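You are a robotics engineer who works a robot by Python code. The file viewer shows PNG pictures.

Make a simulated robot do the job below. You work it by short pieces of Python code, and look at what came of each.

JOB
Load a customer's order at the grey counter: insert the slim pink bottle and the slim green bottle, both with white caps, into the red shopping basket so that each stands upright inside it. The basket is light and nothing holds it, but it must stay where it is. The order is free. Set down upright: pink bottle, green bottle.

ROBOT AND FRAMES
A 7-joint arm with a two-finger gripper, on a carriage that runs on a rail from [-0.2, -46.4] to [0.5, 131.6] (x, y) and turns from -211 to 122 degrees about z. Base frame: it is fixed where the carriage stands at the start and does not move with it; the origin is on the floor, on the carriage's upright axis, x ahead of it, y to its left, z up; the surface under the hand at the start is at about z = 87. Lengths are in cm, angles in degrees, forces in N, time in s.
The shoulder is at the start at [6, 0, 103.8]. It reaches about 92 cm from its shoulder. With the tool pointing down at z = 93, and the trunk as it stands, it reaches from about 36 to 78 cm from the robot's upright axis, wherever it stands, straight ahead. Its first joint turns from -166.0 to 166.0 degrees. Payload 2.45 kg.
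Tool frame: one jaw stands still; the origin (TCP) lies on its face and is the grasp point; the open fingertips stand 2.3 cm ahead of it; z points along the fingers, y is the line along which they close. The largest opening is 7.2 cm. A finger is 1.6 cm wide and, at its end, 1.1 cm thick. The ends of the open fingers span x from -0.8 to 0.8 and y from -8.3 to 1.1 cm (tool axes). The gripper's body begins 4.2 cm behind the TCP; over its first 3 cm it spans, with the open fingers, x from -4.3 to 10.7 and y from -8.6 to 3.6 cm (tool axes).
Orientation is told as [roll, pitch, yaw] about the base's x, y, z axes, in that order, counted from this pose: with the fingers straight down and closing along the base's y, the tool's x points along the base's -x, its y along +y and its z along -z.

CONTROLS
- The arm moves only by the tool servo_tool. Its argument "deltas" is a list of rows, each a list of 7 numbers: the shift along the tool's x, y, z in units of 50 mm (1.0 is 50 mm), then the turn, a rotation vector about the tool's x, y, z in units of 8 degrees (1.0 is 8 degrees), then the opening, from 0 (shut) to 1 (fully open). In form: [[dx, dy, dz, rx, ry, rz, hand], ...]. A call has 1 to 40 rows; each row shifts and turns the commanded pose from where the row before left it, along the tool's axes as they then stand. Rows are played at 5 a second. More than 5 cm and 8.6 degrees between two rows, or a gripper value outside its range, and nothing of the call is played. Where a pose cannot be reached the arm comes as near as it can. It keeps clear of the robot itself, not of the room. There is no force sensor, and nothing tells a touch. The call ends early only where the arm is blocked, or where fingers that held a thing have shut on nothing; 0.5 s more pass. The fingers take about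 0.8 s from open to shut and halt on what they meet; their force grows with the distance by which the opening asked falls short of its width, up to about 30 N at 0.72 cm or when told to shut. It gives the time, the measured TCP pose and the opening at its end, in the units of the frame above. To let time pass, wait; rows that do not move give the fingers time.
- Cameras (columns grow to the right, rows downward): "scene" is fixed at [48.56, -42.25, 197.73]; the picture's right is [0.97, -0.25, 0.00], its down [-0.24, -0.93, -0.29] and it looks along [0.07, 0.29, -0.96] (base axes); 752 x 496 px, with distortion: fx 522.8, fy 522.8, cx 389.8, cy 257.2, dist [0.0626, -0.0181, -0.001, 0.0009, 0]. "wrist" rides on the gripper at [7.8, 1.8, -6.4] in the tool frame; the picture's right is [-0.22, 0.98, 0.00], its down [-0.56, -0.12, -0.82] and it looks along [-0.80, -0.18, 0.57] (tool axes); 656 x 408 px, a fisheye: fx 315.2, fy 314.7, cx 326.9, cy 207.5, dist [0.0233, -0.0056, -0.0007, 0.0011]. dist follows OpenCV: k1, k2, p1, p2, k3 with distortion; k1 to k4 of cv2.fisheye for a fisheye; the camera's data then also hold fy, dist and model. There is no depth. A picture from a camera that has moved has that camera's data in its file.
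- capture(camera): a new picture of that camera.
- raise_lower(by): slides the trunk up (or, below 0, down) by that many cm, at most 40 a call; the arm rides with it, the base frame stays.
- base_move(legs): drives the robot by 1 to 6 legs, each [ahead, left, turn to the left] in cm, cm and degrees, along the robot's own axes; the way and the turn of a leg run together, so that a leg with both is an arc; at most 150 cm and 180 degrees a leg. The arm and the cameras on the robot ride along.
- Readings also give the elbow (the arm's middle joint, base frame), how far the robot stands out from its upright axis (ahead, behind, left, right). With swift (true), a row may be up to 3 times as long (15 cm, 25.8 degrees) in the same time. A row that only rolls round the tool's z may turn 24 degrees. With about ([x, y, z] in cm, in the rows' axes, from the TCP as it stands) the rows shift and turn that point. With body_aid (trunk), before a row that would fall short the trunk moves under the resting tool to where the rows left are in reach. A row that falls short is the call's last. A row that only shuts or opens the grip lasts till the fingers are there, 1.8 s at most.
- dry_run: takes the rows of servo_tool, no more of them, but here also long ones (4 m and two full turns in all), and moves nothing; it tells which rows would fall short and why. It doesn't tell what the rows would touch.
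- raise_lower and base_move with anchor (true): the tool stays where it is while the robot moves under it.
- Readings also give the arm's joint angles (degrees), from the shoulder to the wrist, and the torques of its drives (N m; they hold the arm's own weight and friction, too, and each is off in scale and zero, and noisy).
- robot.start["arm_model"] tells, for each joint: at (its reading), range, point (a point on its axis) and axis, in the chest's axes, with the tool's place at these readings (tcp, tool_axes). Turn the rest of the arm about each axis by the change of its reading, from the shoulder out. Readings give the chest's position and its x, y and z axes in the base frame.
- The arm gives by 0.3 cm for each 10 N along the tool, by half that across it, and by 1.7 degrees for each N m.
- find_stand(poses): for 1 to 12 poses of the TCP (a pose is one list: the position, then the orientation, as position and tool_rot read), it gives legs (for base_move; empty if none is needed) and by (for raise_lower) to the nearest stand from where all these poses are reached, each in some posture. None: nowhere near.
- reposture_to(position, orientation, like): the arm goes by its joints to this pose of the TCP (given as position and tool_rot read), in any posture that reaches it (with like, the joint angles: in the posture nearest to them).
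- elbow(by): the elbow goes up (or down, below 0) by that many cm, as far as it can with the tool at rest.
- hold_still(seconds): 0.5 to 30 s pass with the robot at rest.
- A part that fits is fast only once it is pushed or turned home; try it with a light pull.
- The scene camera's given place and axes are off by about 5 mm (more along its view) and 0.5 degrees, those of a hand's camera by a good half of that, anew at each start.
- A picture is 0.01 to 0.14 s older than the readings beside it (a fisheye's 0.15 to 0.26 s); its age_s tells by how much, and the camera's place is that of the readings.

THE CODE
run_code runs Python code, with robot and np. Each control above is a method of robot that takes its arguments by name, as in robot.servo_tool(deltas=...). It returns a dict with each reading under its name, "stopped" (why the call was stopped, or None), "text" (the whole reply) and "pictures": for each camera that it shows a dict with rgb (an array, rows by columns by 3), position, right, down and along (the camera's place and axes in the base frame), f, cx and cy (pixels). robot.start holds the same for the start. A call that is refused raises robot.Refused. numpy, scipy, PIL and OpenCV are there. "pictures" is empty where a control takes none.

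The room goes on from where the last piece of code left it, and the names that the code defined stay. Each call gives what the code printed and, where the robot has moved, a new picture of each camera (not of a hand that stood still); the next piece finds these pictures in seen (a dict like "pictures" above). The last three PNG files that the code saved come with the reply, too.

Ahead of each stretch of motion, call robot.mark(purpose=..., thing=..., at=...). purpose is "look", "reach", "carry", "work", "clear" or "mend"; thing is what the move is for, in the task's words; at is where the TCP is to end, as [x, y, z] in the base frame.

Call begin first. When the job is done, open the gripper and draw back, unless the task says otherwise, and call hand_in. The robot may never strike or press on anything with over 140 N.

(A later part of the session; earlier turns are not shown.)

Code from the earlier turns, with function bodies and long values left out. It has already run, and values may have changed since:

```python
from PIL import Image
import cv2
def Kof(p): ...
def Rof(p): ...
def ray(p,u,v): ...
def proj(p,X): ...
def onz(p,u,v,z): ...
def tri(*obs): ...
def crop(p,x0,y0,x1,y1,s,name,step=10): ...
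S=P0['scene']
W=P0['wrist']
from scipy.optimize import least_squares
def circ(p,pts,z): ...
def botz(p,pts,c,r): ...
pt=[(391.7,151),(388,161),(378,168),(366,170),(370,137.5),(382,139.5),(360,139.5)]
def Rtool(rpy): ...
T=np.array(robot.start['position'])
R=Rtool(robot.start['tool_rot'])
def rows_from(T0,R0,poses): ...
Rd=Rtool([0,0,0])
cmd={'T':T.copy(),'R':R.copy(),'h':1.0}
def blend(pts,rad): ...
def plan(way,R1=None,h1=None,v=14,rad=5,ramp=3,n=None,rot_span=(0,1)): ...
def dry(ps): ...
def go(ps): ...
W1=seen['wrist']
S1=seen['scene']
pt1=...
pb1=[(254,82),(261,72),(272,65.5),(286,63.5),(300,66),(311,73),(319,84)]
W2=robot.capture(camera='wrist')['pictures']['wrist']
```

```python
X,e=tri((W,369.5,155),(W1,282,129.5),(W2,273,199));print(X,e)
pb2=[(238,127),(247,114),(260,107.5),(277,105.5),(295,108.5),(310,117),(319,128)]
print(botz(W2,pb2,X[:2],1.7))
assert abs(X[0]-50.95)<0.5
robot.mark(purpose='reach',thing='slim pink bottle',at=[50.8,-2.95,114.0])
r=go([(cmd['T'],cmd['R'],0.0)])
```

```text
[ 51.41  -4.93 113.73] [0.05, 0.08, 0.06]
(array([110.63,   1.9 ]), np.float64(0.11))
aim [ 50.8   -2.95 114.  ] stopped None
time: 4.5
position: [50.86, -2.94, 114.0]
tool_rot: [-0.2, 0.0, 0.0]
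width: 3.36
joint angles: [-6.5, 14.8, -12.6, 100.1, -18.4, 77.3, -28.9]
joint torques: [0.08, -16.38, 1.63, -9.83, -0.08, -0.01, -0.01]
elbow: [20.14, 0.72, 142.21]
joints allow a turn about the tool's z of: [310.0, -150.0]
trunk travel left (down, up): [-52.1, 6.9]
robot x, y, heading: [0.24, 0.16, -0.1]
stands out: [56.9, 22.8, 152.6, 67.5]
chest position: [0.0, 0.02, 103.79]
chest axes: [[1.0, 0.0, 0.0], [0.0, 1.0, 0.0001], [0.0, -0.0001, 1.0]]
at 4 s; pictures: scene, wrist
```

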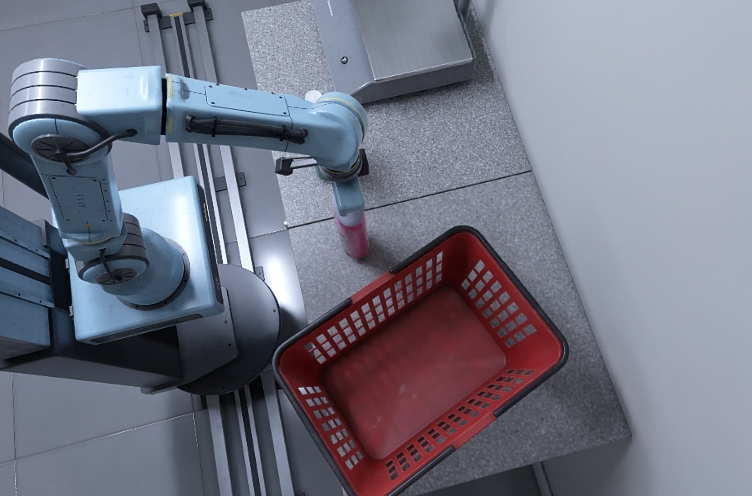

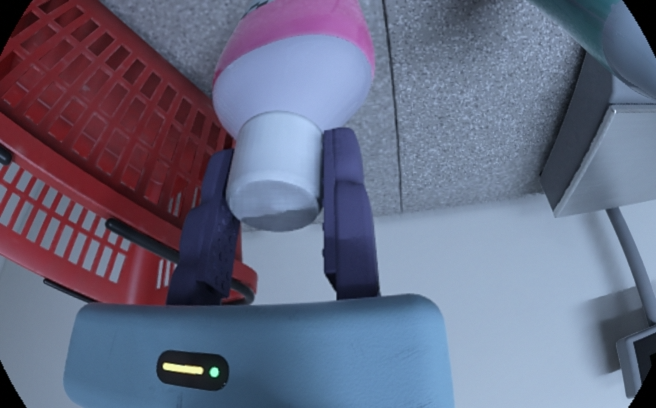

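```python
W3=robot.capture(camera='wrist')['pictures']['wrist'];crop(W3,150,90,390,320,5,'a.png',10)
a=W2['rgb'].mean(2);b=W3['rgb'].mean(2)
im=np.dstack([a,b,b]).astype(np.uint8);Image.fromarray(im[0:260,170:420]).resize((1000,1040),Image.BICUBIC).save('b.png')
# fit hand-camera offset from the finger tips (start picture)
obs=[([.8,0,2.3],(323.7,130)),([.8,-7.2,2.3],(158.5,166)),([-.8,-7.2,2.3],(176,187)),([.8,-5.77,2.3],(183.5,159.5)),([-.8,-5.77,2.3],(200.5,181.5))]
def res(a):
    return np.concatenate([proj(W,T+R@(np.array(q)*[a[3],1,1]+a[:3]))[0]-uv for q,uv in obs])
s=least_squares(res,[0,0,0,1]);print(s.x.round(2),s.fun.round(1))
```

```text
[ 0.04 -0.02 -0.36  0.91] [-0.1  0.6 -0.9 -0.1 -0.4 -0.4  0.4 -0.2  0.8  0. ]
at 4 s; pictures: a.png, b.png
```

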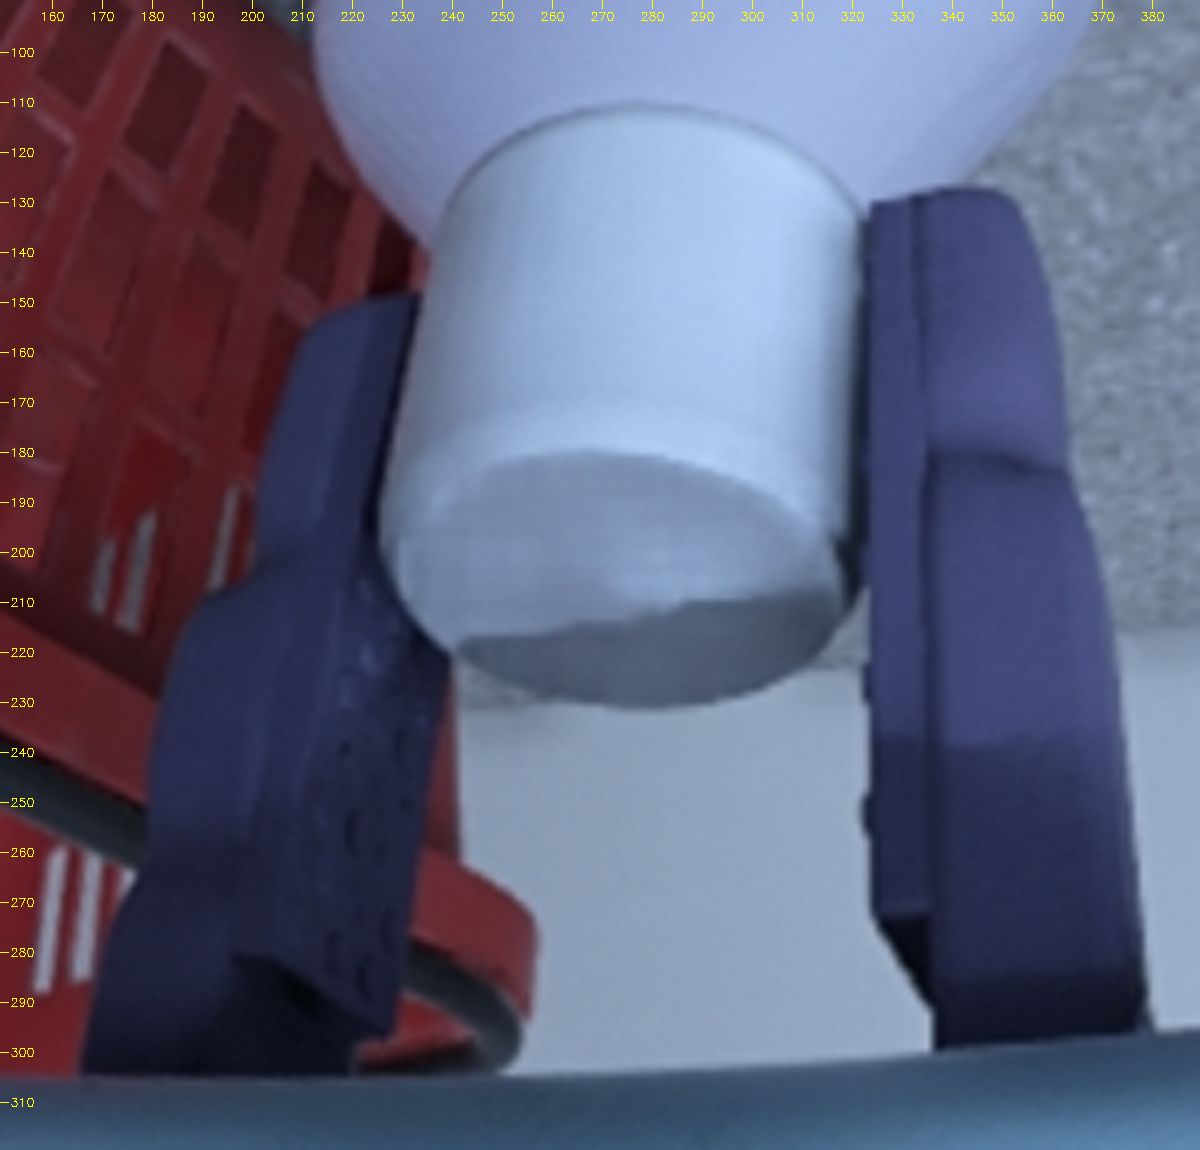

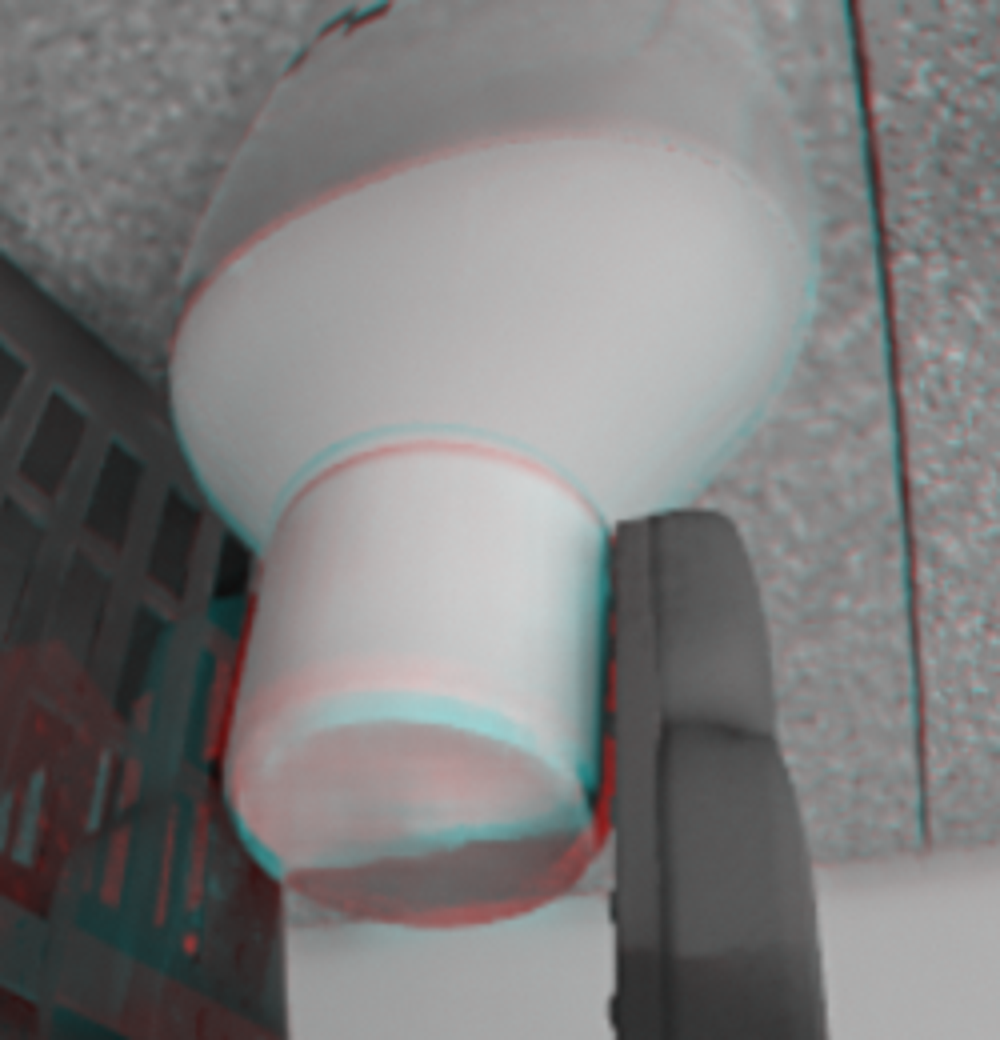

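```python
from scipy.ndimage import map_coordinates,gaussian_filter
def edge_pts(p,pts,cen,mode,half=3.5):
    g=gaussian_filter(p['rgb'].astype(float).mean(2),.7);out=[]
    for q in pts:
        q=np.array(q,float);n=(q-cen) if cen is not None else np.array([1.,0]);n/=np.linalg.norm(n);t=np.linspace(-half,half,71)
        v=map_coordinates(g,[q[1]+t*n[1],q[0]+t*n[0]],order=3)
        i=np.argmin(v) if mode=='dark' else np.argmax(np.abs(np.gradient(v)))
        out.append(q+t[i]*n)
    return np.array(out)
def sil(p,pts,c):
    out=[]
    for u,v in pts:
        o,d=ray(p,u,v);t=((c-o[:2])@d[:2])/(d[:2]@d[:2]);X=o+t*d;out.append((np.linalg.norm(X[:2]-c),X[2]))
    return np.array(out)
views={'W1':(W1,edge_pts(W1,[(257,76.5),(261,72),(266,68.3),(272,65.5),(279,63.8),(286,63.5),(293,64),(300,66)],np.array([286,95.]),'dark'),
   edge_pts(W1,[(249,138),(261,149),(271,153),(282,154.5),(292,153.5),(301,151),(314,139)],np.array([282,120.]),'e'),
   edge_pts(W1,[(249,102),(247.5,110),(321,97),(320.5,105),(320,112)],None,'e',2)),
 'W2':(W2,edge_pts(W2,[(242,119),(247,114),(253,110),(260,107.5),(268,106),(277,105.5),(286,106.3),(295,108.5),(303,112),(310,117)],np.array([277,145.]),'dark'),
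   edge_pts(W2,[(230,204),(236,212),(305,215),(313,208)],np.array([273,180.]),'e'),
   edge_pts(W2,[(233,142),(231,152),(229,162),(227.5,170),(320.5,167),(320.5,174)],None,'e',2)),
 'W3':(W3,edge_pts(W3,[(243,124),(248,119),(254,115),(261,112),(269,110.3),(278,110),(287,110.6),(296,112.8),(304,116.5),(311,121)],np.array([278,150.]),'dark'),
   edge_pts(W3,[(231,211),(237,218),(272,230.5),(285,231),(300,227.5),(311,221),(317,214)],np.array([274,186.]),'e'),
   edge_pts(W3,[(234,145),(232,155),(230,165),(228,175),(322.5,203)],None,'e',2))}
def capres(vw,c,zt,h,rb,rt):
    p,b,t,sd=vw;c=np.array(c)
    r1=[np.linalg.norm(onz(p,u,v,zt-h)[:2]-c)-rb for u,v in b]
    r2=[np.linalg.norm(onz(p,u,v,zt)[:2]-c)-(rt-.05) for u,v in t]
    q=sil(p,sd,c);r3=q[:,0]-(rt+(rb-rt)*(zt-q[:,1])/h)
    return np.r_[r1,r2,r3]
s=least_squares(lambda a:np.r_[capres(views['W1'],a[:2],*a[2:]),capres(views['W2'],a[:2],*a[2:])],[51,-4.8,114,2.8,1.8,1.7]);print(s.x.round(2),np.abs(s.fun).max())
shape=s.x[3:]
for k,vw in views.items():
    s=least_squares(lambda a:capres(vw,a[:2],a[2],*shape),[51,-4.8,114]);print(k,s.x.round(2),(s.x-vw[0]['position']).round(2),np.abs(s.fun).max().round(3))
```

```text
[ 51.79  -5.2  113.29   3.21   1.9    1.84] 0.07155004704527412
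W1 [ 51.9   -5.25 113.16] [  9.38  -4.39 -11.77] 0.026
W2 [ 51.71  -5.15 113.38] [ 8.77 -4.11 -7.05] 0.055
W3 [ 51.7   -5.09 113.78] [ 8.73 -4.01 -6.64] 0.133
at 4 s; pictures: none, as the robot has not moved
```

```python
robot.mark(purpose='carry',thing='slim pink bottle',at=[50.8,-2.95,120.5])
r=robot.raise_lower(by=6.5);print(r['text'])
cmd['T']=cmd['T']+[0,0,6.5]
ps=plan([[48.5,-5,142],[49,-29.5,142],[59,-30.5,130],[59,-30.5,118]],v=16,rad=[8,5,5],ramp=4)
print(len(ps),dry(ps))
for tgt in ([60,-31],[57,-31.5],[54,-32],[50,-34]):
    ps=plan([[50.8,-4,142],[*tgt,142],[*tgt,118]],v=16,rad=[8,4],ramp=4);print(tgt,len(ps),dry(ps))
```

```text
time: 6.0
position: [50.86, -2.81, 120.65]
tool_rot: [-0.1, 0.0, 0.0]
width: 0.0
joint angles: [-6.9, 14.8, -13.0, 100.1, -18.2, 77.4, -29.0]
joint torques: [0.6, -17.13, 1.37, -9.94, -0.29, 0.04, -0.08]
elbow: [20.1, 0.78, 148.72]
trunk travel left (down, up): [-58.7, 0.3]
robot x, y, heading: [0.24, 0.16, -0.1]
stands out: [56.9, 22.8, 152.6, 67.5]
chest position: [-0.01, -0.05, 110.41]
chest axes: [[1.0, 0.0, 0.0], [0.0, 1.0, 0.0], [0.0, 0.0, 1.0]]
stopped: the held thing left the tool; the commanded pose is now the measured one
26 every row is in reach
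[60, -31] 26 would fall short: row 13, 14, 15, 16 (row 13: joint 6 at its end (1 is at the shoulder); short by 0.5 cm and 0.0 degrees; another posture of the arm reaches the last pose; with body_aid the robot looks for a place from which the rows are in reach)
[57, -31.5] 26 would fall short: row 14, 15, 16 (row 14: joint 6 at its end (1 is at the shoulder); short by 1.1 cm and 0.0 degrees; another posture of the arm reaches the last pose; with body_aid the robot looks for a place from which the rows are in reach)
[54, -32] 26 would fall short: row 15, 16 (row 15: joint 6 at its end (1 is at the shoulder); short by 1.1 cm and 0.0 degrees; another posture of the arm reaches the last pose; with body_aid the robot looks for a place from which the rows are in reach)
[50, -34] 27 would fall short: row 17 (row 17: joint 6 at its end (1 is at the shoulder); short by 1.1 cm and 0.0 degrees; another posture of the arm reaches the last pose; with body_aid the robot looks for a place from which the rows are in reach)
at 6 s; pictures: scene, wrist
```

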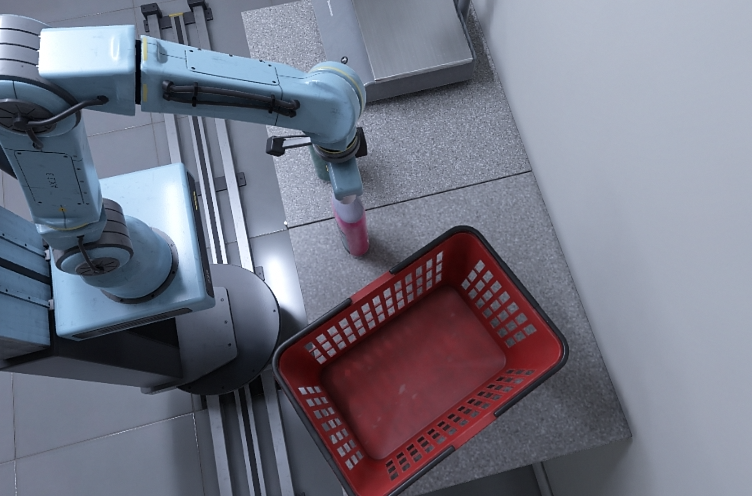

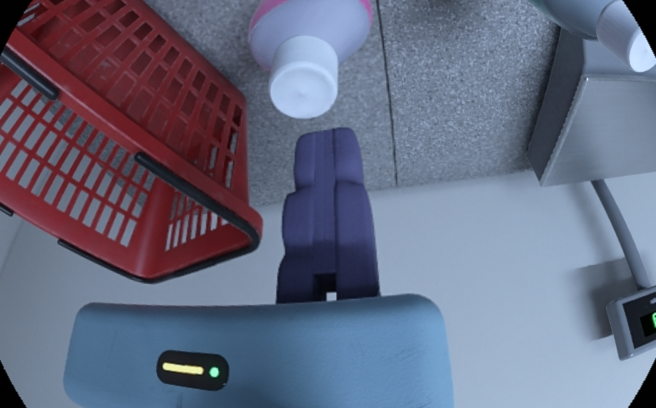

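```python
W4a=seen['wrist']
rr=robot.capture(camera='wrist');W4=rr['pictures']['wrist'];S4=robot.capture(camera='scene')['pictures']['scene'];print(rr['text'])
for k,p in dict(W=W,W1=W1,W2=W2,W3=W3,W4a=W4a,W4=W4).items(): print(k,p['position'],p['along'],p['age_s'])
crop(W4,235,0,385,140,7,'a.png')
A=np.hstack([S['rgb'][170:275,320:385],S1['rgb'][170:275,320:385],S4['rgb'][170:275,320:385]])
Image.fromarray(cv2.resize(A,None,fx=7,fy=7,interpolation=cv2.INTER_CUBIC)).save('b.png')
a=W2['rgb'].mean(2);b=W3['rgb'].mean(2)
Image.fromarray(np.clip(np.dstack([a,b,b])*1.4,0,255).astype(np.uint8)).resize((1312,816),Image.BICUBIC).save('c.png')
```

```text
taken
W [ 34.73  -4.36 129.92] [ 0.7993 -0.1782 -0.5739] 0.228
W1 [ 42.52  -0.86 124.93] [ 0.7994 -0.1786 -0.5737] 0.228
W2 [ 42.94  -1.04 120.43] [ 0.7991 -0.1784 -0.5742] 0.244
W3 [ 42.97  -1.08 120.42] [ 0.7992 -0.1793 -0.5737] 0.244
W4a [ 43.    -1.04 126.97] [ 0.7991 -0.1791 -0.5739] 0.243
W4 [ 43.    -1.04 126.97] [ 0.7991 -0.1791 -0.5739] 0.243
at 6 s; pictures: a.png, b.png, c.png
```

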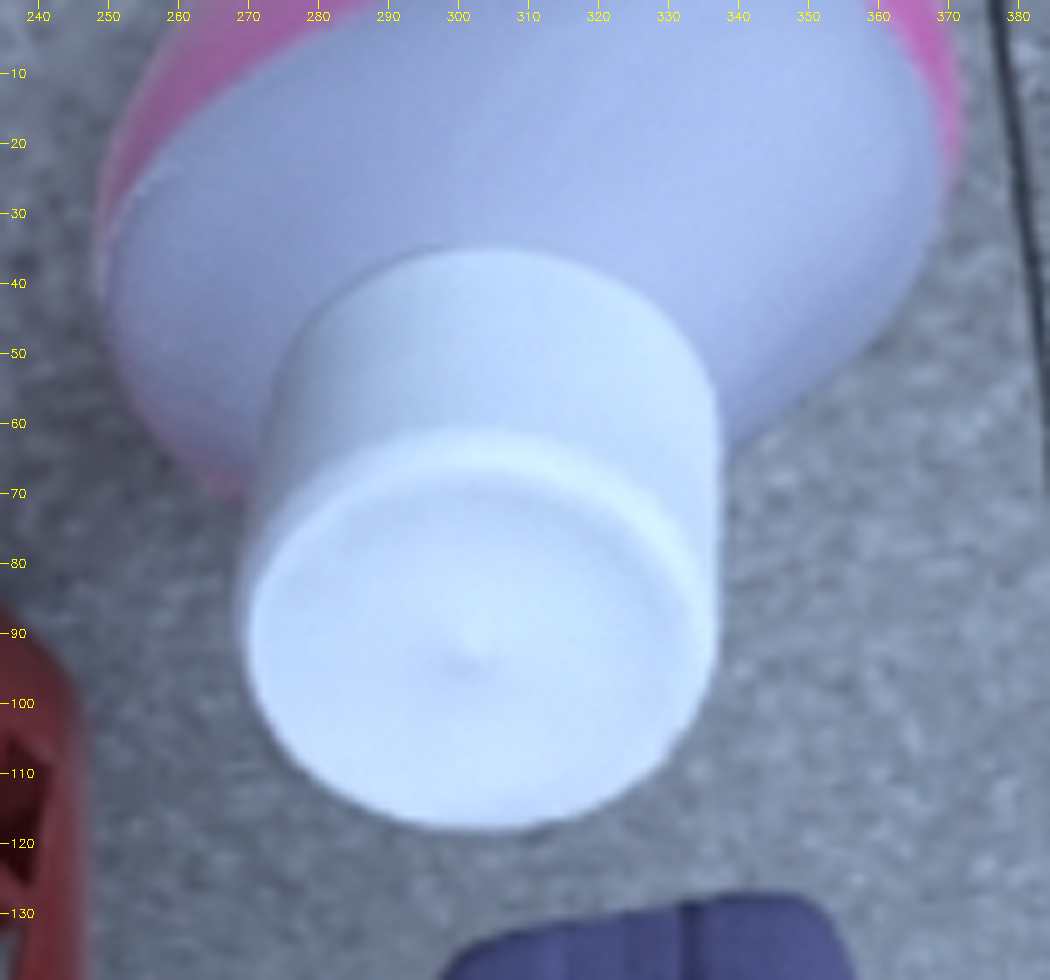

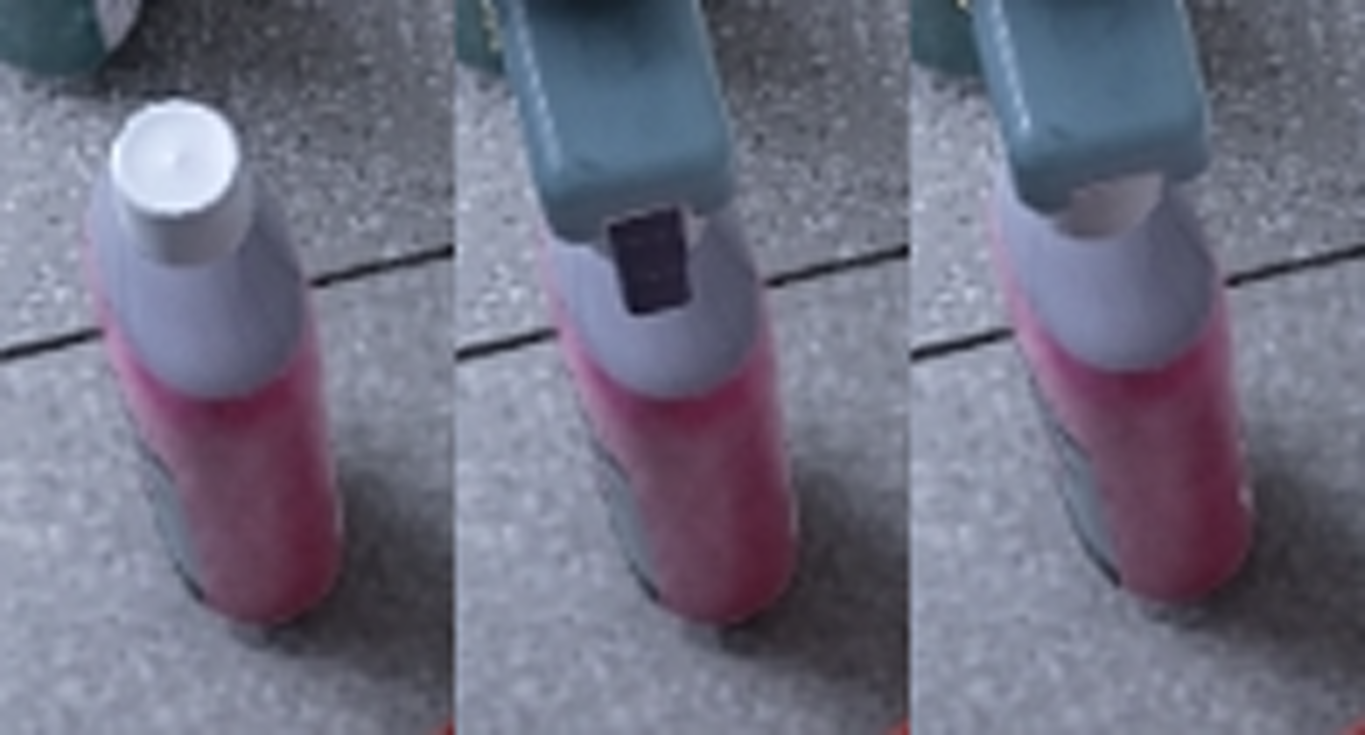

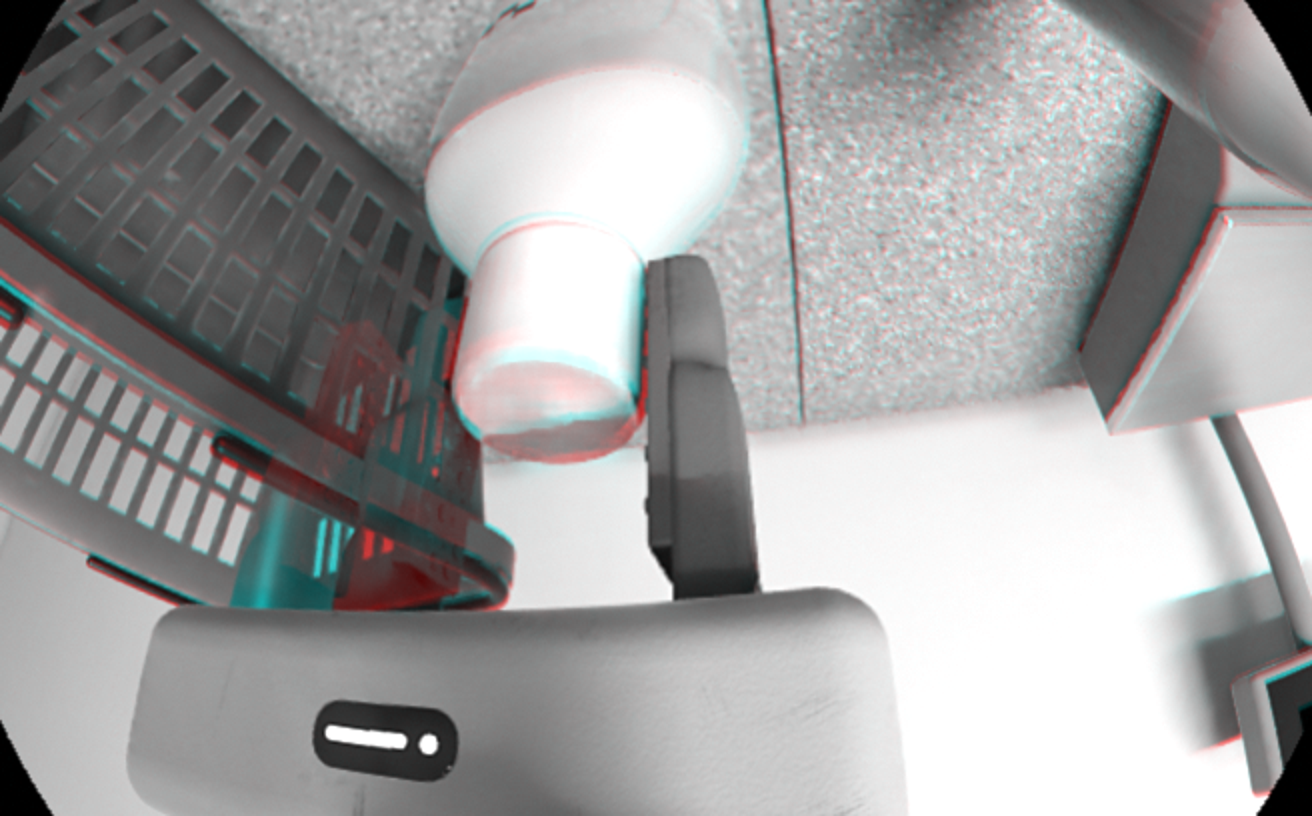

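```python
def fresh():
    r=robot.hold_still(seconds=0.5)
    return r,robot.capture(camera='wrist')['pictures']['wrist'],robot.capture(camera='scene')['pictures']['scene']
robot.mark(purpose='mend',thing='slim pink bottle',at=[50.7,-2.2,114.6])
r,W5,S5=fresh();print(r['text'],W5['position'])
crop(W5,235,0,385,140,7,'a.png')
crop(W3,195,0,395,160,6,'b.png')
crop(W,450,0,656,150,6,'c.png')
```

```text
time: 6.6
position: [50.86, -2.81, 120.67]
tool_rot: [-0.1, 0.0, 0.0]
width: 0.0
joint angles: [-6.9, 14.8, -13.0, 100.1, -18.2, 77.4, -29.0]
joint torques: [0.55, -16.77, 1.27, -9.42, -0.22, -0.07, -0.01]
elbow: [19.95, 0.67, 148.54]
trunk travel left (down, up): [-58.7, 0.3]
robot x, y, heading: [0.24, 0.16, -0.1]
stands out: [56.9, 22.8, 152.6, 67.5]
chest position: [-0.01, -0.05, 110.41]
chest axes: [[1.0, 0.0, 0.0], [0.0, 1.0, 0.0], [0.0, 0.0, 1.0]] [ 42.99  -1.04 126.99]
at 7 s; pictures: scene, wrist, a.png, b.png, c.png
```

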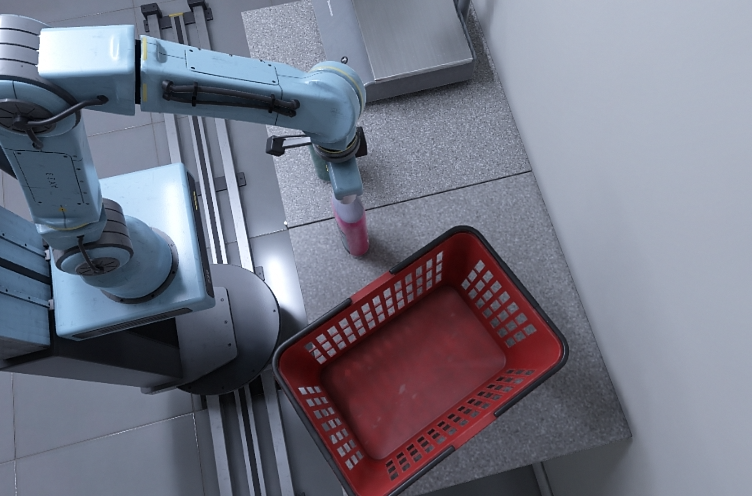

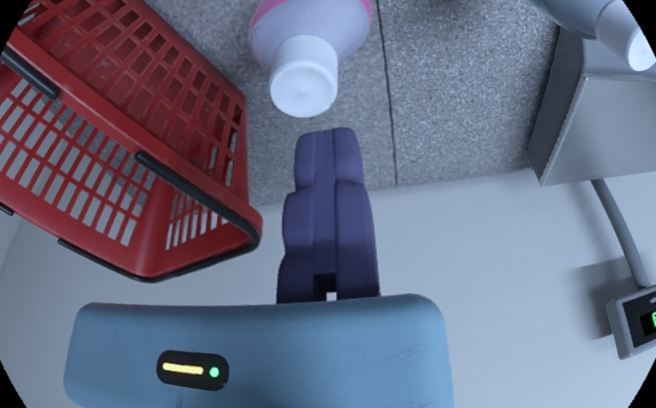

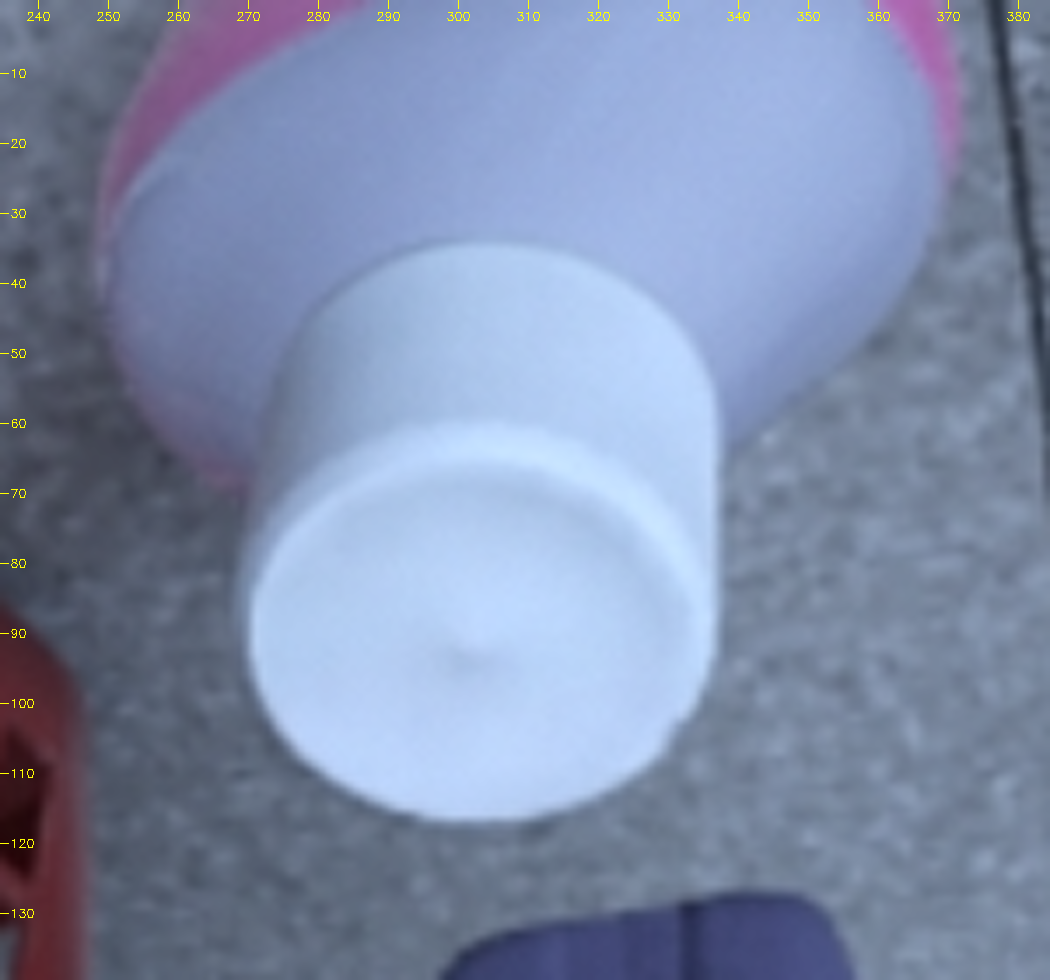

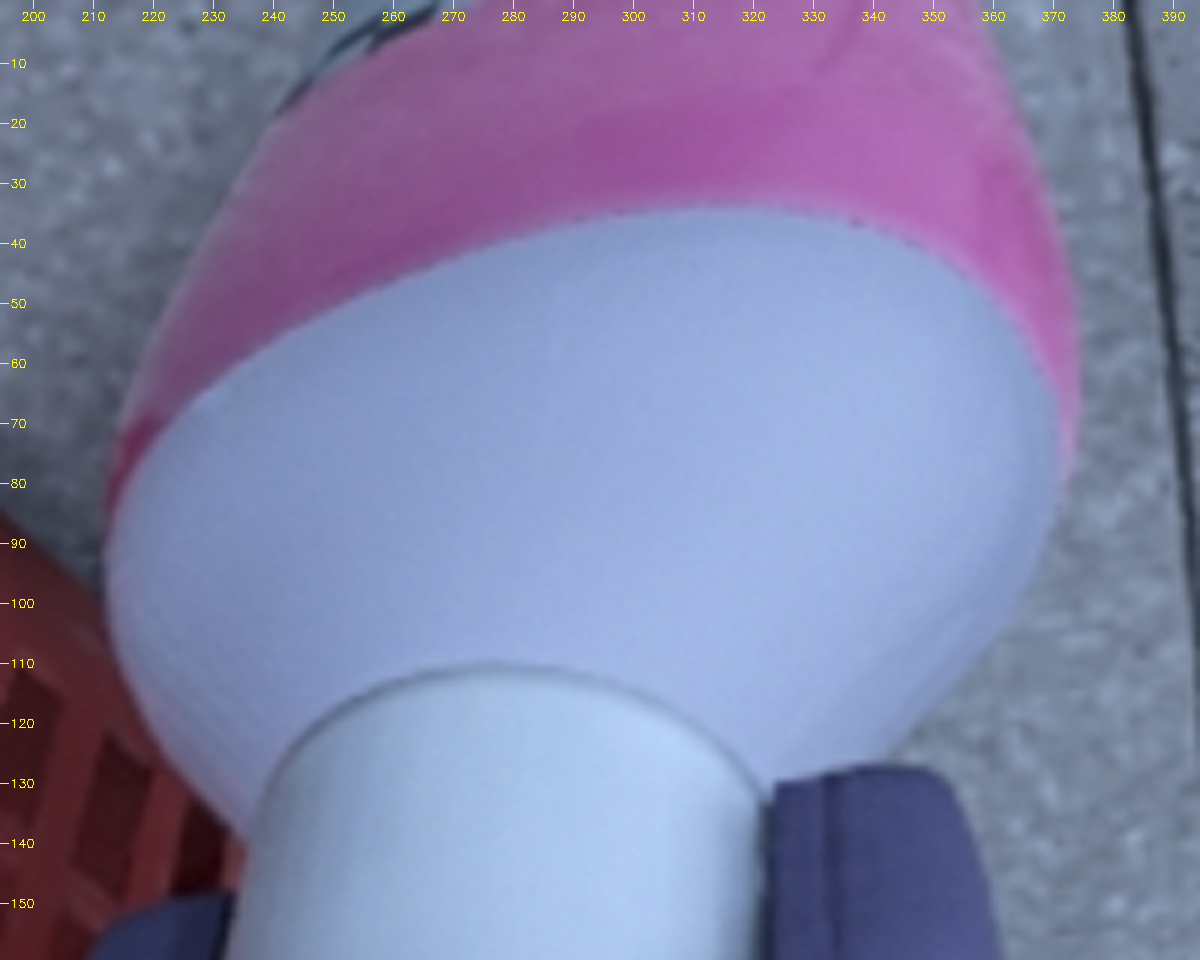

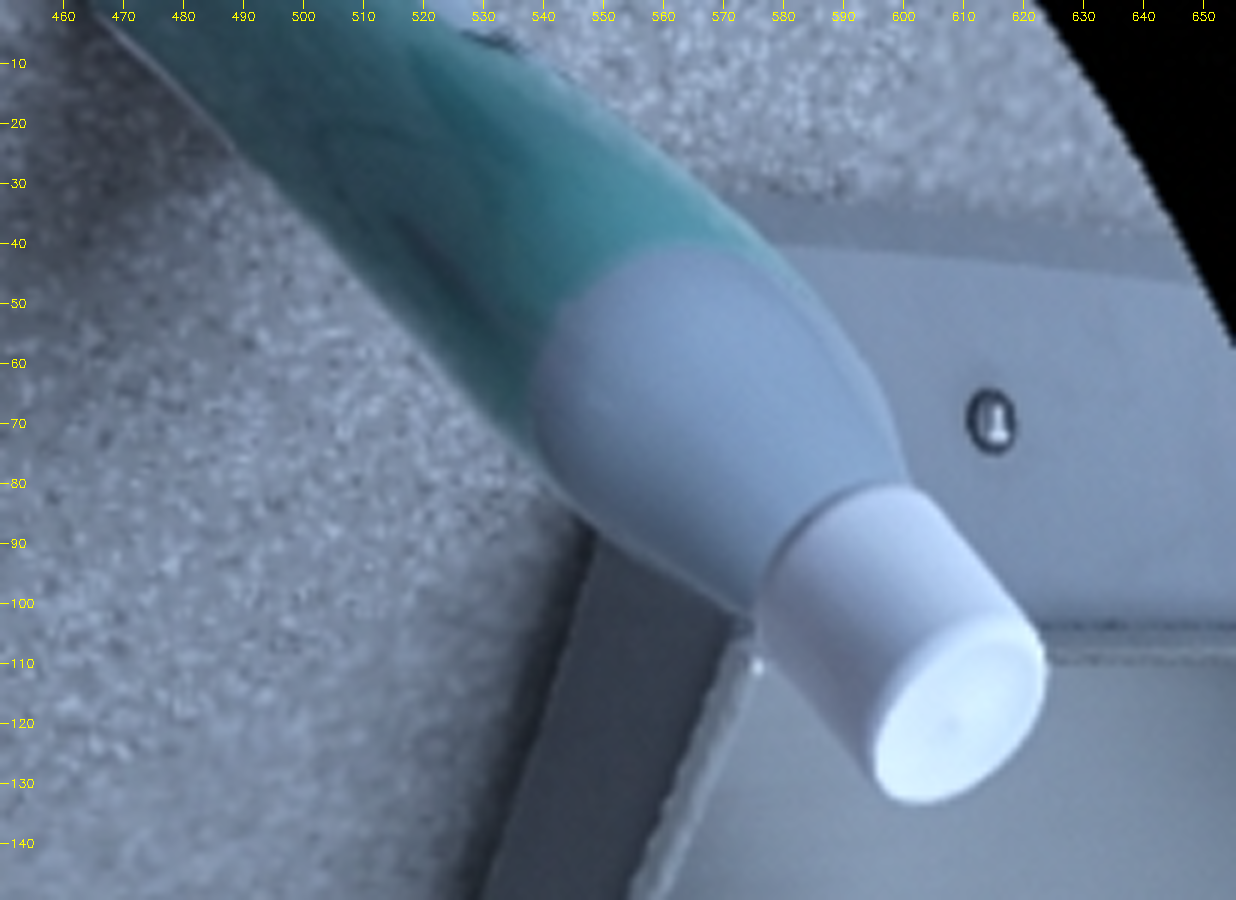

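```python
pt5=[(270,92),(273,103),(283,113),(302,117.3),(319,114),(331,105),(336.7,92),(334,77),(323,65.5),(303,60.5),(285,65),(273,77)]
pb5=[(275,51),(282,41),(292,35.7),(304,34),(317,36),(328,42),(335,52)]
pt3=[(226,197),(231,211),(237,218),(272,230.5),(285,231),(300,227.5),(311,221),(317,214),(322,202),(308,183),(290,175),(270,172),(250,175),(234,184)]
pb3=views['W3'][1]
for z in (114,114.3,114.6,114.9,115.2):
    c5,e=circ(W5,pt5,z);c3,_=circ(W3,pt3,z);print(z,'W',circ(W,pt,z)[0],'W3',c3,botz(W3,pb3,c3[:2],1.6)[0],'W5',c5,botz(W5,pb5,c5[:2],1.6)[0])
def ell(obs,c0,th0):
    def f(a):
        o=[]
        for p,pts,c in obs:
            Q=np.array([onz(p,u,v,a[0])[:2] for u,v in pts])-c;t=np.radians(a[3])
            x=Q@[np.cos(t),np.sin(t)];y=Q@[-np.sin(t),np.cos(t)];o+=list(3*(np.hypot(x/a[1],y/a[2])-1))
        return o
    s=least_squares(f,[107,3.8,2.6,th0]);return s.x.round(2),np.abs(s.fun).max().round(2)
L3=[(213.5,87),(218,76),(229,64),(250,51),(275,41),(300,35),(322,34),(343,38.5),(358,48),(368,61),(371,73)]
L0=[(316.5,100),(320,90),(331,81),(350,74),(372,71),(390,73),(402,79),(406.5,88)]
LS=[(337,218),(342,224),(350,226.5),(357,225),(362,219)]
print(ell([(W3,L3,[50.45,-4.55]),(W,L0,[50.47,-4.9]),(S,LS,[50.39,-4.09])],None,115))
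print(ell([(W,[(538,68),(541,54),(550,44.5),(563,40),(574,42.5),(583,50)],[49.2,14.5]),(S,[(306,133),(311,135.5),(319,135),(326,129),(331,118),(333,109)],onz(S,313.5,97,114.6)[:2])],None,45))
```

```text
114 W [51.09 -4.92  1.66] W3 [51.36 -4.91  1.73] [110.96   1.82] W5 [51.21 -4.08  1.67] [111.24   1.82]
114.3 W [50.78 -4.91  1.63] W3 [50.97 -4.73  1.65] [111.41   1.74] W5 [51.02 -4.01  1.63] [111.6    1.78]
114.6 W [50.47 -4.9   1.6 ] W3 [50.57 -4.55  1.57] [111.85   1.65] W5 [50.83 -3.94  1.59] [111.97   1.73]
114.9 W [50.16 -4.89  1.57] W3 [50.18 -4.37  1.49] [112.29   1.57] W5 [50.64 -3.87  1.55] [112.33   1.69]
115.2 W [49.85 -4.88  1.54] W3 [49.79 -4.19  1.41] [112.74   1.48] W5 [50.45 -3.8   1.51] [112.69   1.65]
(array([107.78,   3.93,   2.49,  92.56]), np.float64(0.23))
(array([108.4 ,   4.48,   2.59,  59.84]), np.float64(0.25))
at 7 s; pictures: none, as the robot has not moved
```

```python
cmd.update(T=np.array(r['position']),R=Rd.copy(),h=0.0)
tg=cmd['T']+[0.1,0.72,-6.05]
robot.mark(purpose='mend',thing='slim pink bottle',at=tg.round(2).tolist())
ps=plan([tg+[0,0.2,3],tg],h1=0.7,v=5,rad=1.5,ramp=2)
r=go(ps+[(tg,Rd,0.7),(tg,Rd,0.0),(tg,Rd,0.0),(tg,Rd,0.0)])
W6=robot.capture(camera='wrist')['pictures']['wrist'];crop(W6,150,70,390,300,5,'a.png',10)
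```

```text
aim [ 50.96  -2.09 114.62] stopped None
time: 9.7
position: [50.83, -2.29, 114.57]
tool_rot: [-0.2, 0.0, -0.1]
width: 3.32
joint angles: [-7.1, 18.2, -12.4, 106.6, -13.3, 65.3, -24.9]
joint torques: [0.15, -17.86, 1.78, -8.93, -0.01, 0.07, -0.02]
elbow: [22.15, 1.28, 147.97]
joints allow a turn about the tool's z of: [310.0, -160.0]
trunk travel left (down, up): [-58.7, 0.3]
robot x, y, heading: [0.24, 0.16, -0.1]
stands out: [56.8, 22.8, 152.6, 67.5]
chest position: [-0.01, -0.06, 110.41]
chest axes: [[1.0, 0.0, 0.0], [0.0, 1.0, 0.0001], [0.0, -0.0001, 1.0]]
at 10 s; pictures: scene, wrist, a.png
```

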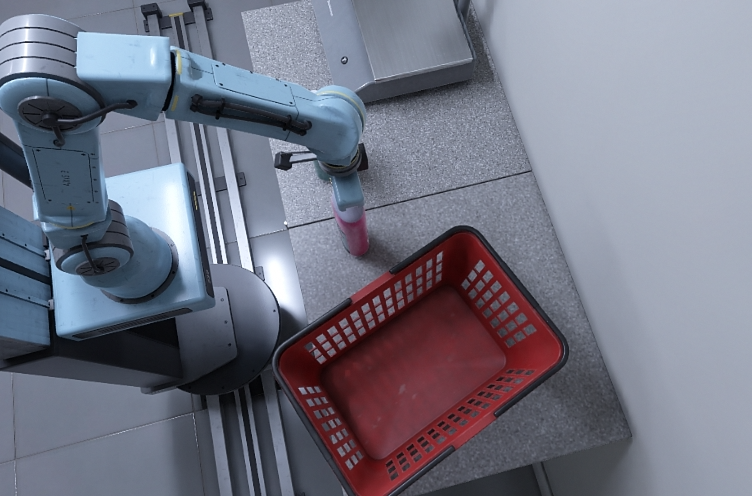

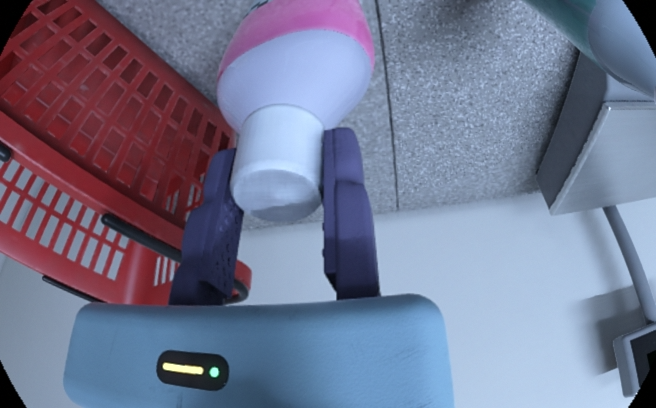

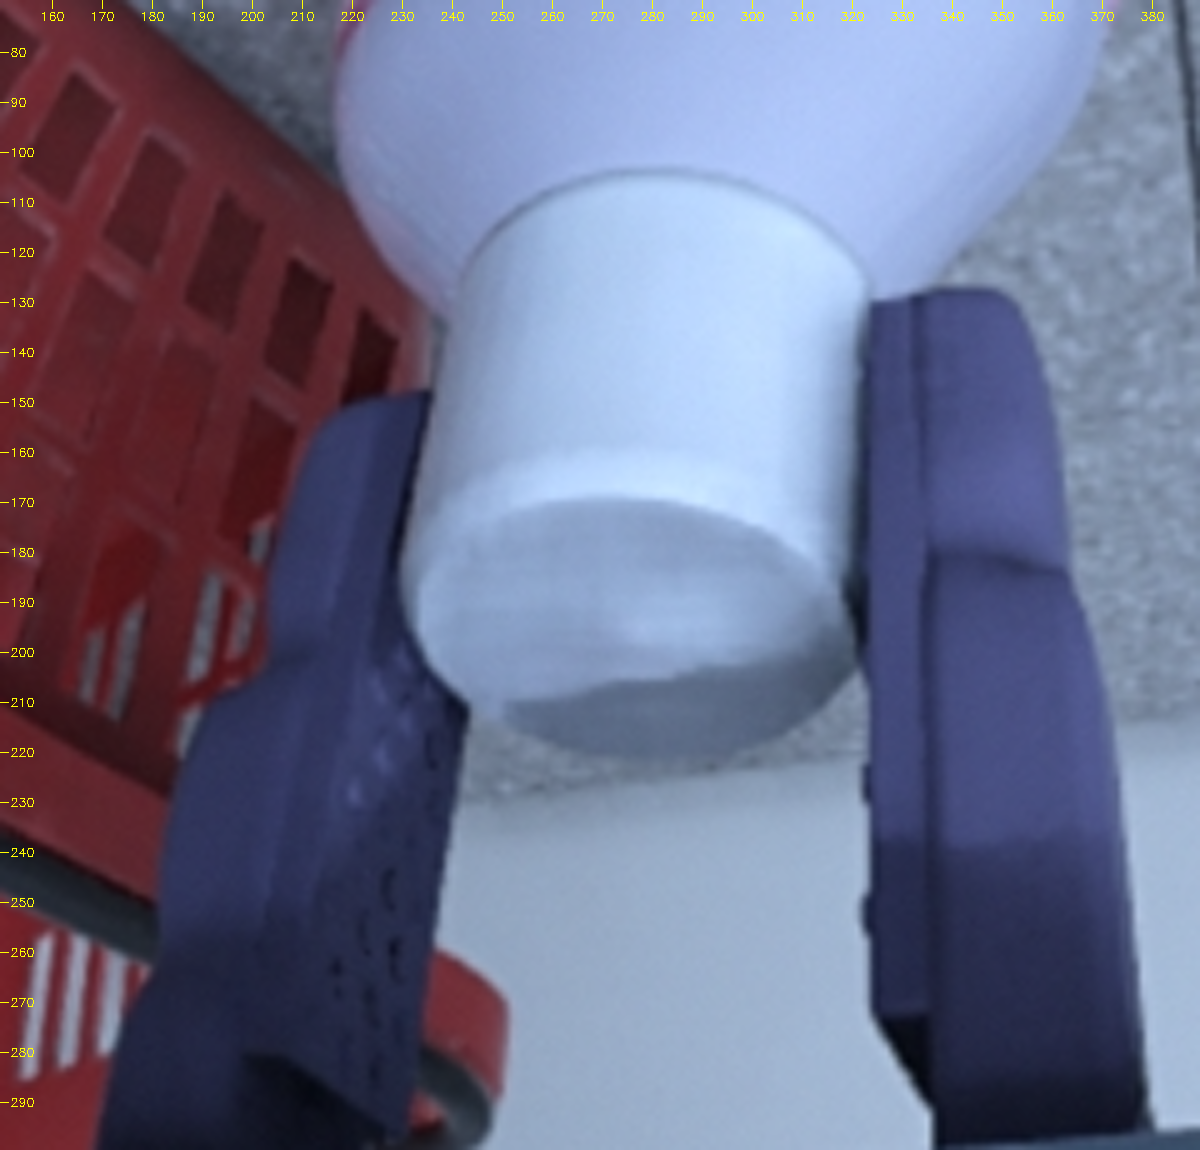

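```python
tg=cmd['T']+[0,0,0.8]
robot.mark(purpose='mend',thing='slim pink bottle',at=tg.round(2).tolist())
r=go(plan([tg],n=4,ramp=1)+[(tg,Rd,0.0)])
W7=robot.capture(camera='wrist')['pictures']['wrist']
def capline(p):
    g=gaussian_filter(p['rgb'].astype(float).mean(2),.7)[50:150,272:286].mean(1);d=np.gradient(g);i=np.argmax(d[1:-1])+1
    return round(50+i+0.5*(d[i-1]-d[i+1])/(d[i-1]-2*d[i]+d[i+1]),2)
def over(p,q,name):
    a=p['rgb'].mean(2);b=q['rgb'].mean(2);b=b*a.mean()/b.mean()
    Image.fromarray(np.clip(np.dstack([a,b,b])*1.15,0,255).astype(np.uint8)).resize((a.shape[1]*2,a.shape[0]*2),Image.BICUBIC).save(name)
print(capline(W6),capline(W7));over(W6,W7,'a.png')
```

```text
aim [ 50.96  -2.09 115.42] stopped None
time: 11.2
position: [51.05, -2.12, 115.23]
tool_rot: [0.1, 0.0, -0.1]
width: 3.32
joint angles: [-7.0, 17.7, -12.3, 105.7, -13.7, 67.0, -25.5]
joint torques: [0.6, -21.12, 0.72, -11.51, -0.3, -0.14, 0.0]
elbow: [21.91, 1.27, 147.79]
joints allow a turn about the tool's z of: [310.0, -160.0]
trunk travel left (down, up): [-58.7, 0.3]
robot x, y, heading: [0.24, 0.16, -0.1]
stands out: [56.9, 22.8, 152.6, 67.5]
chest position: [0.01, -0.05, 110.41]
chest axes: [[1.0, 0.0, -0.0002], [0.0, 1.0, 0.0], [0.0002, 0.0, 1.0]]
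105.6 105.6
at 11 s; pictures: scene, wrist, a.png
```

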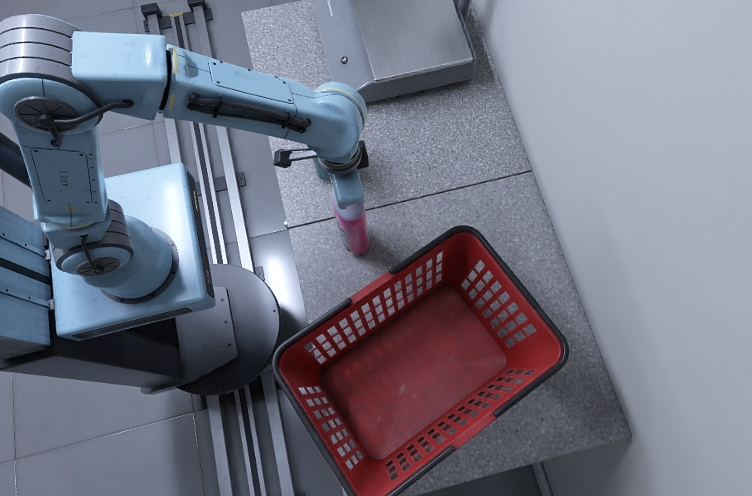

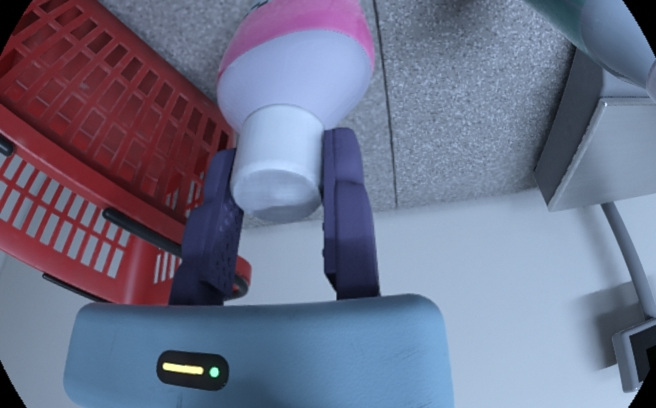

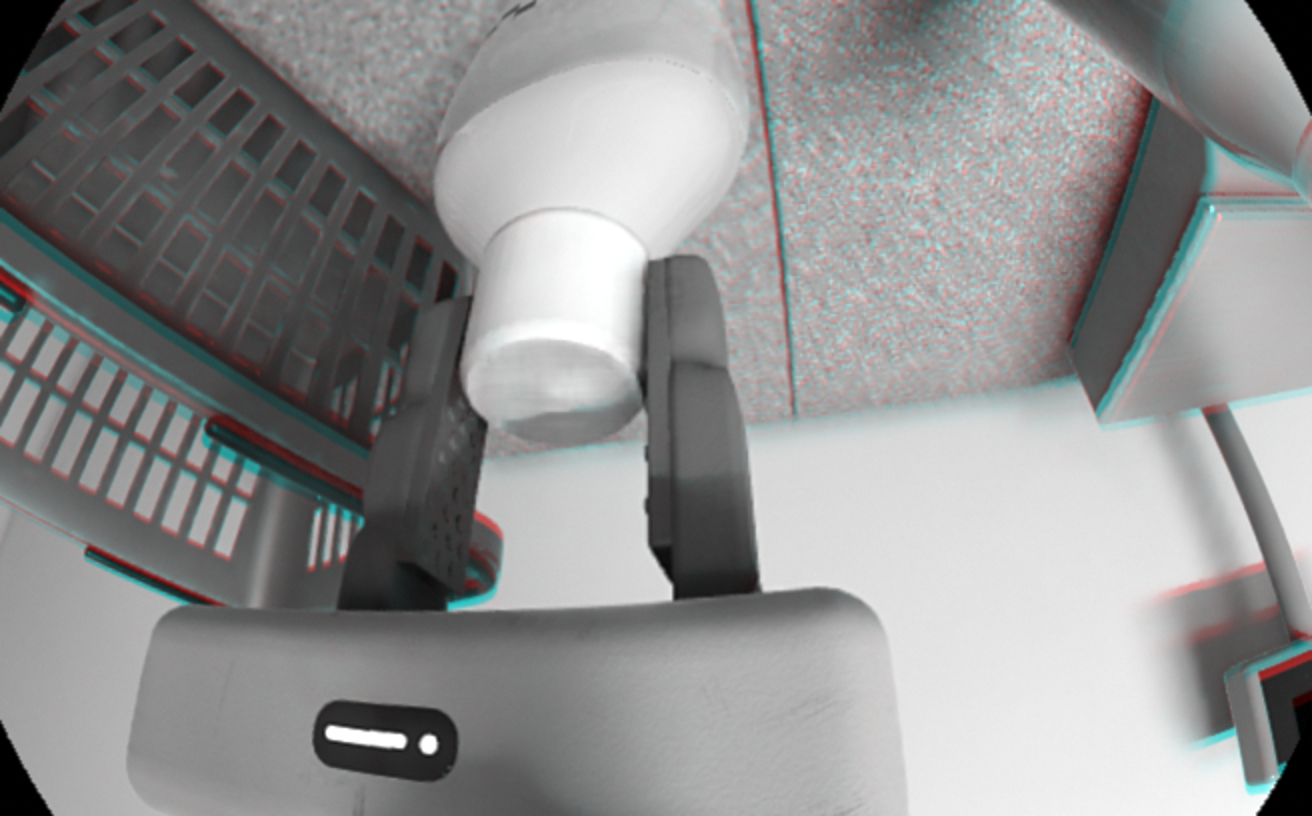

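```python
r=robot.hold_still(seconds=1.0);print(r['width'],r['joint torques'],capline(robot.capture(camera='wrist')['pictures']['wrist']))
ax=np.array([np.cos(np.radians(20.5)),np.sin(np.radians(20.5))]);nn=np.array([-ax[1],ax[0]])
def clear(ps):
    out=[]
    for Tn,Rn,h in ps:
        c=Tn+Rn@[0,-1.66,0];d=(c[:2]-[50.6,-20.7])@nn;zb=c[2]-27.8
        out.append(np.hypot(max(abs(d)-1.5-4.2,0),max(zb-111.7,0)))
    return np.round(out,1)
ps=plan([[50,-3,142.5],[50,-29.5,142.5],[60,-31,130],[60,-31,116.0]],v=11.5,rad=[9,5,6],ramp=5)
print(len(ps),dry(ps));print(clear(ps));Q=np.array([cmd['T']]*2+[p[0] for p in ps]+[ps[-1][0]]);print(Q.round(1)[::2]);print(np.linalg.norm(np.diff(Q,2,axis=0),axis=1).max()/.04)
```

```text
3.32 [0.96, -21.09, 0.84, -11.64, -0.36, -0.09, 0.0] 105.63
40 every row is in reach
[10.  10.  10.  10.   9.9  9.9  9.9  9.8  9.8  9.7  9.7  9.3  8.6  7.4
  5.9  4.5  3.3  3.   3.   3.   3.   3.   3.   3.2  4.   5.   5.8  6.4
  7.1  7.7  8.2  8.5  8.7  8.8  8.8  8.8  8.8  8.8  8.8  8.8]
[[ 51.   -2.1 115.4]
 [ 50.9  -2.1 115.8]
 [ 50.9  -2.2 117.7]
 [ 50.8  -2.3 121. ]
 [ 50.6  -2.4 125.5]
 [ 50.4  -2.6 129.9]
 [ 50.3  -2.8 134.4]
 [ 50.1  -4.  138.7]
 [ 50.   -7.2 141.6]
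 [ 50.  -11.6 142.5]
 [ 50.  -16.1 142.5]
 [ 50.  -20.5 142.5]
 [ 50.  -25.  142.5]
 [ 51.2 -28.9 141. ]
 [ 53.8 -30.1 137.7]
 [ 56.6 -30.5 134.2]
 [ 58.8 -30.8 130.4]
 [ 59.9 -31.  126.1]
 [ 60.  -31.  121.6]
 [ 60.  -31.  118.2]
 [ 60.  -31.  116.4]
 [ 60.  -31.  116. ]]
26.9873121247714
at 12 s; pictures: scene, wrist
```

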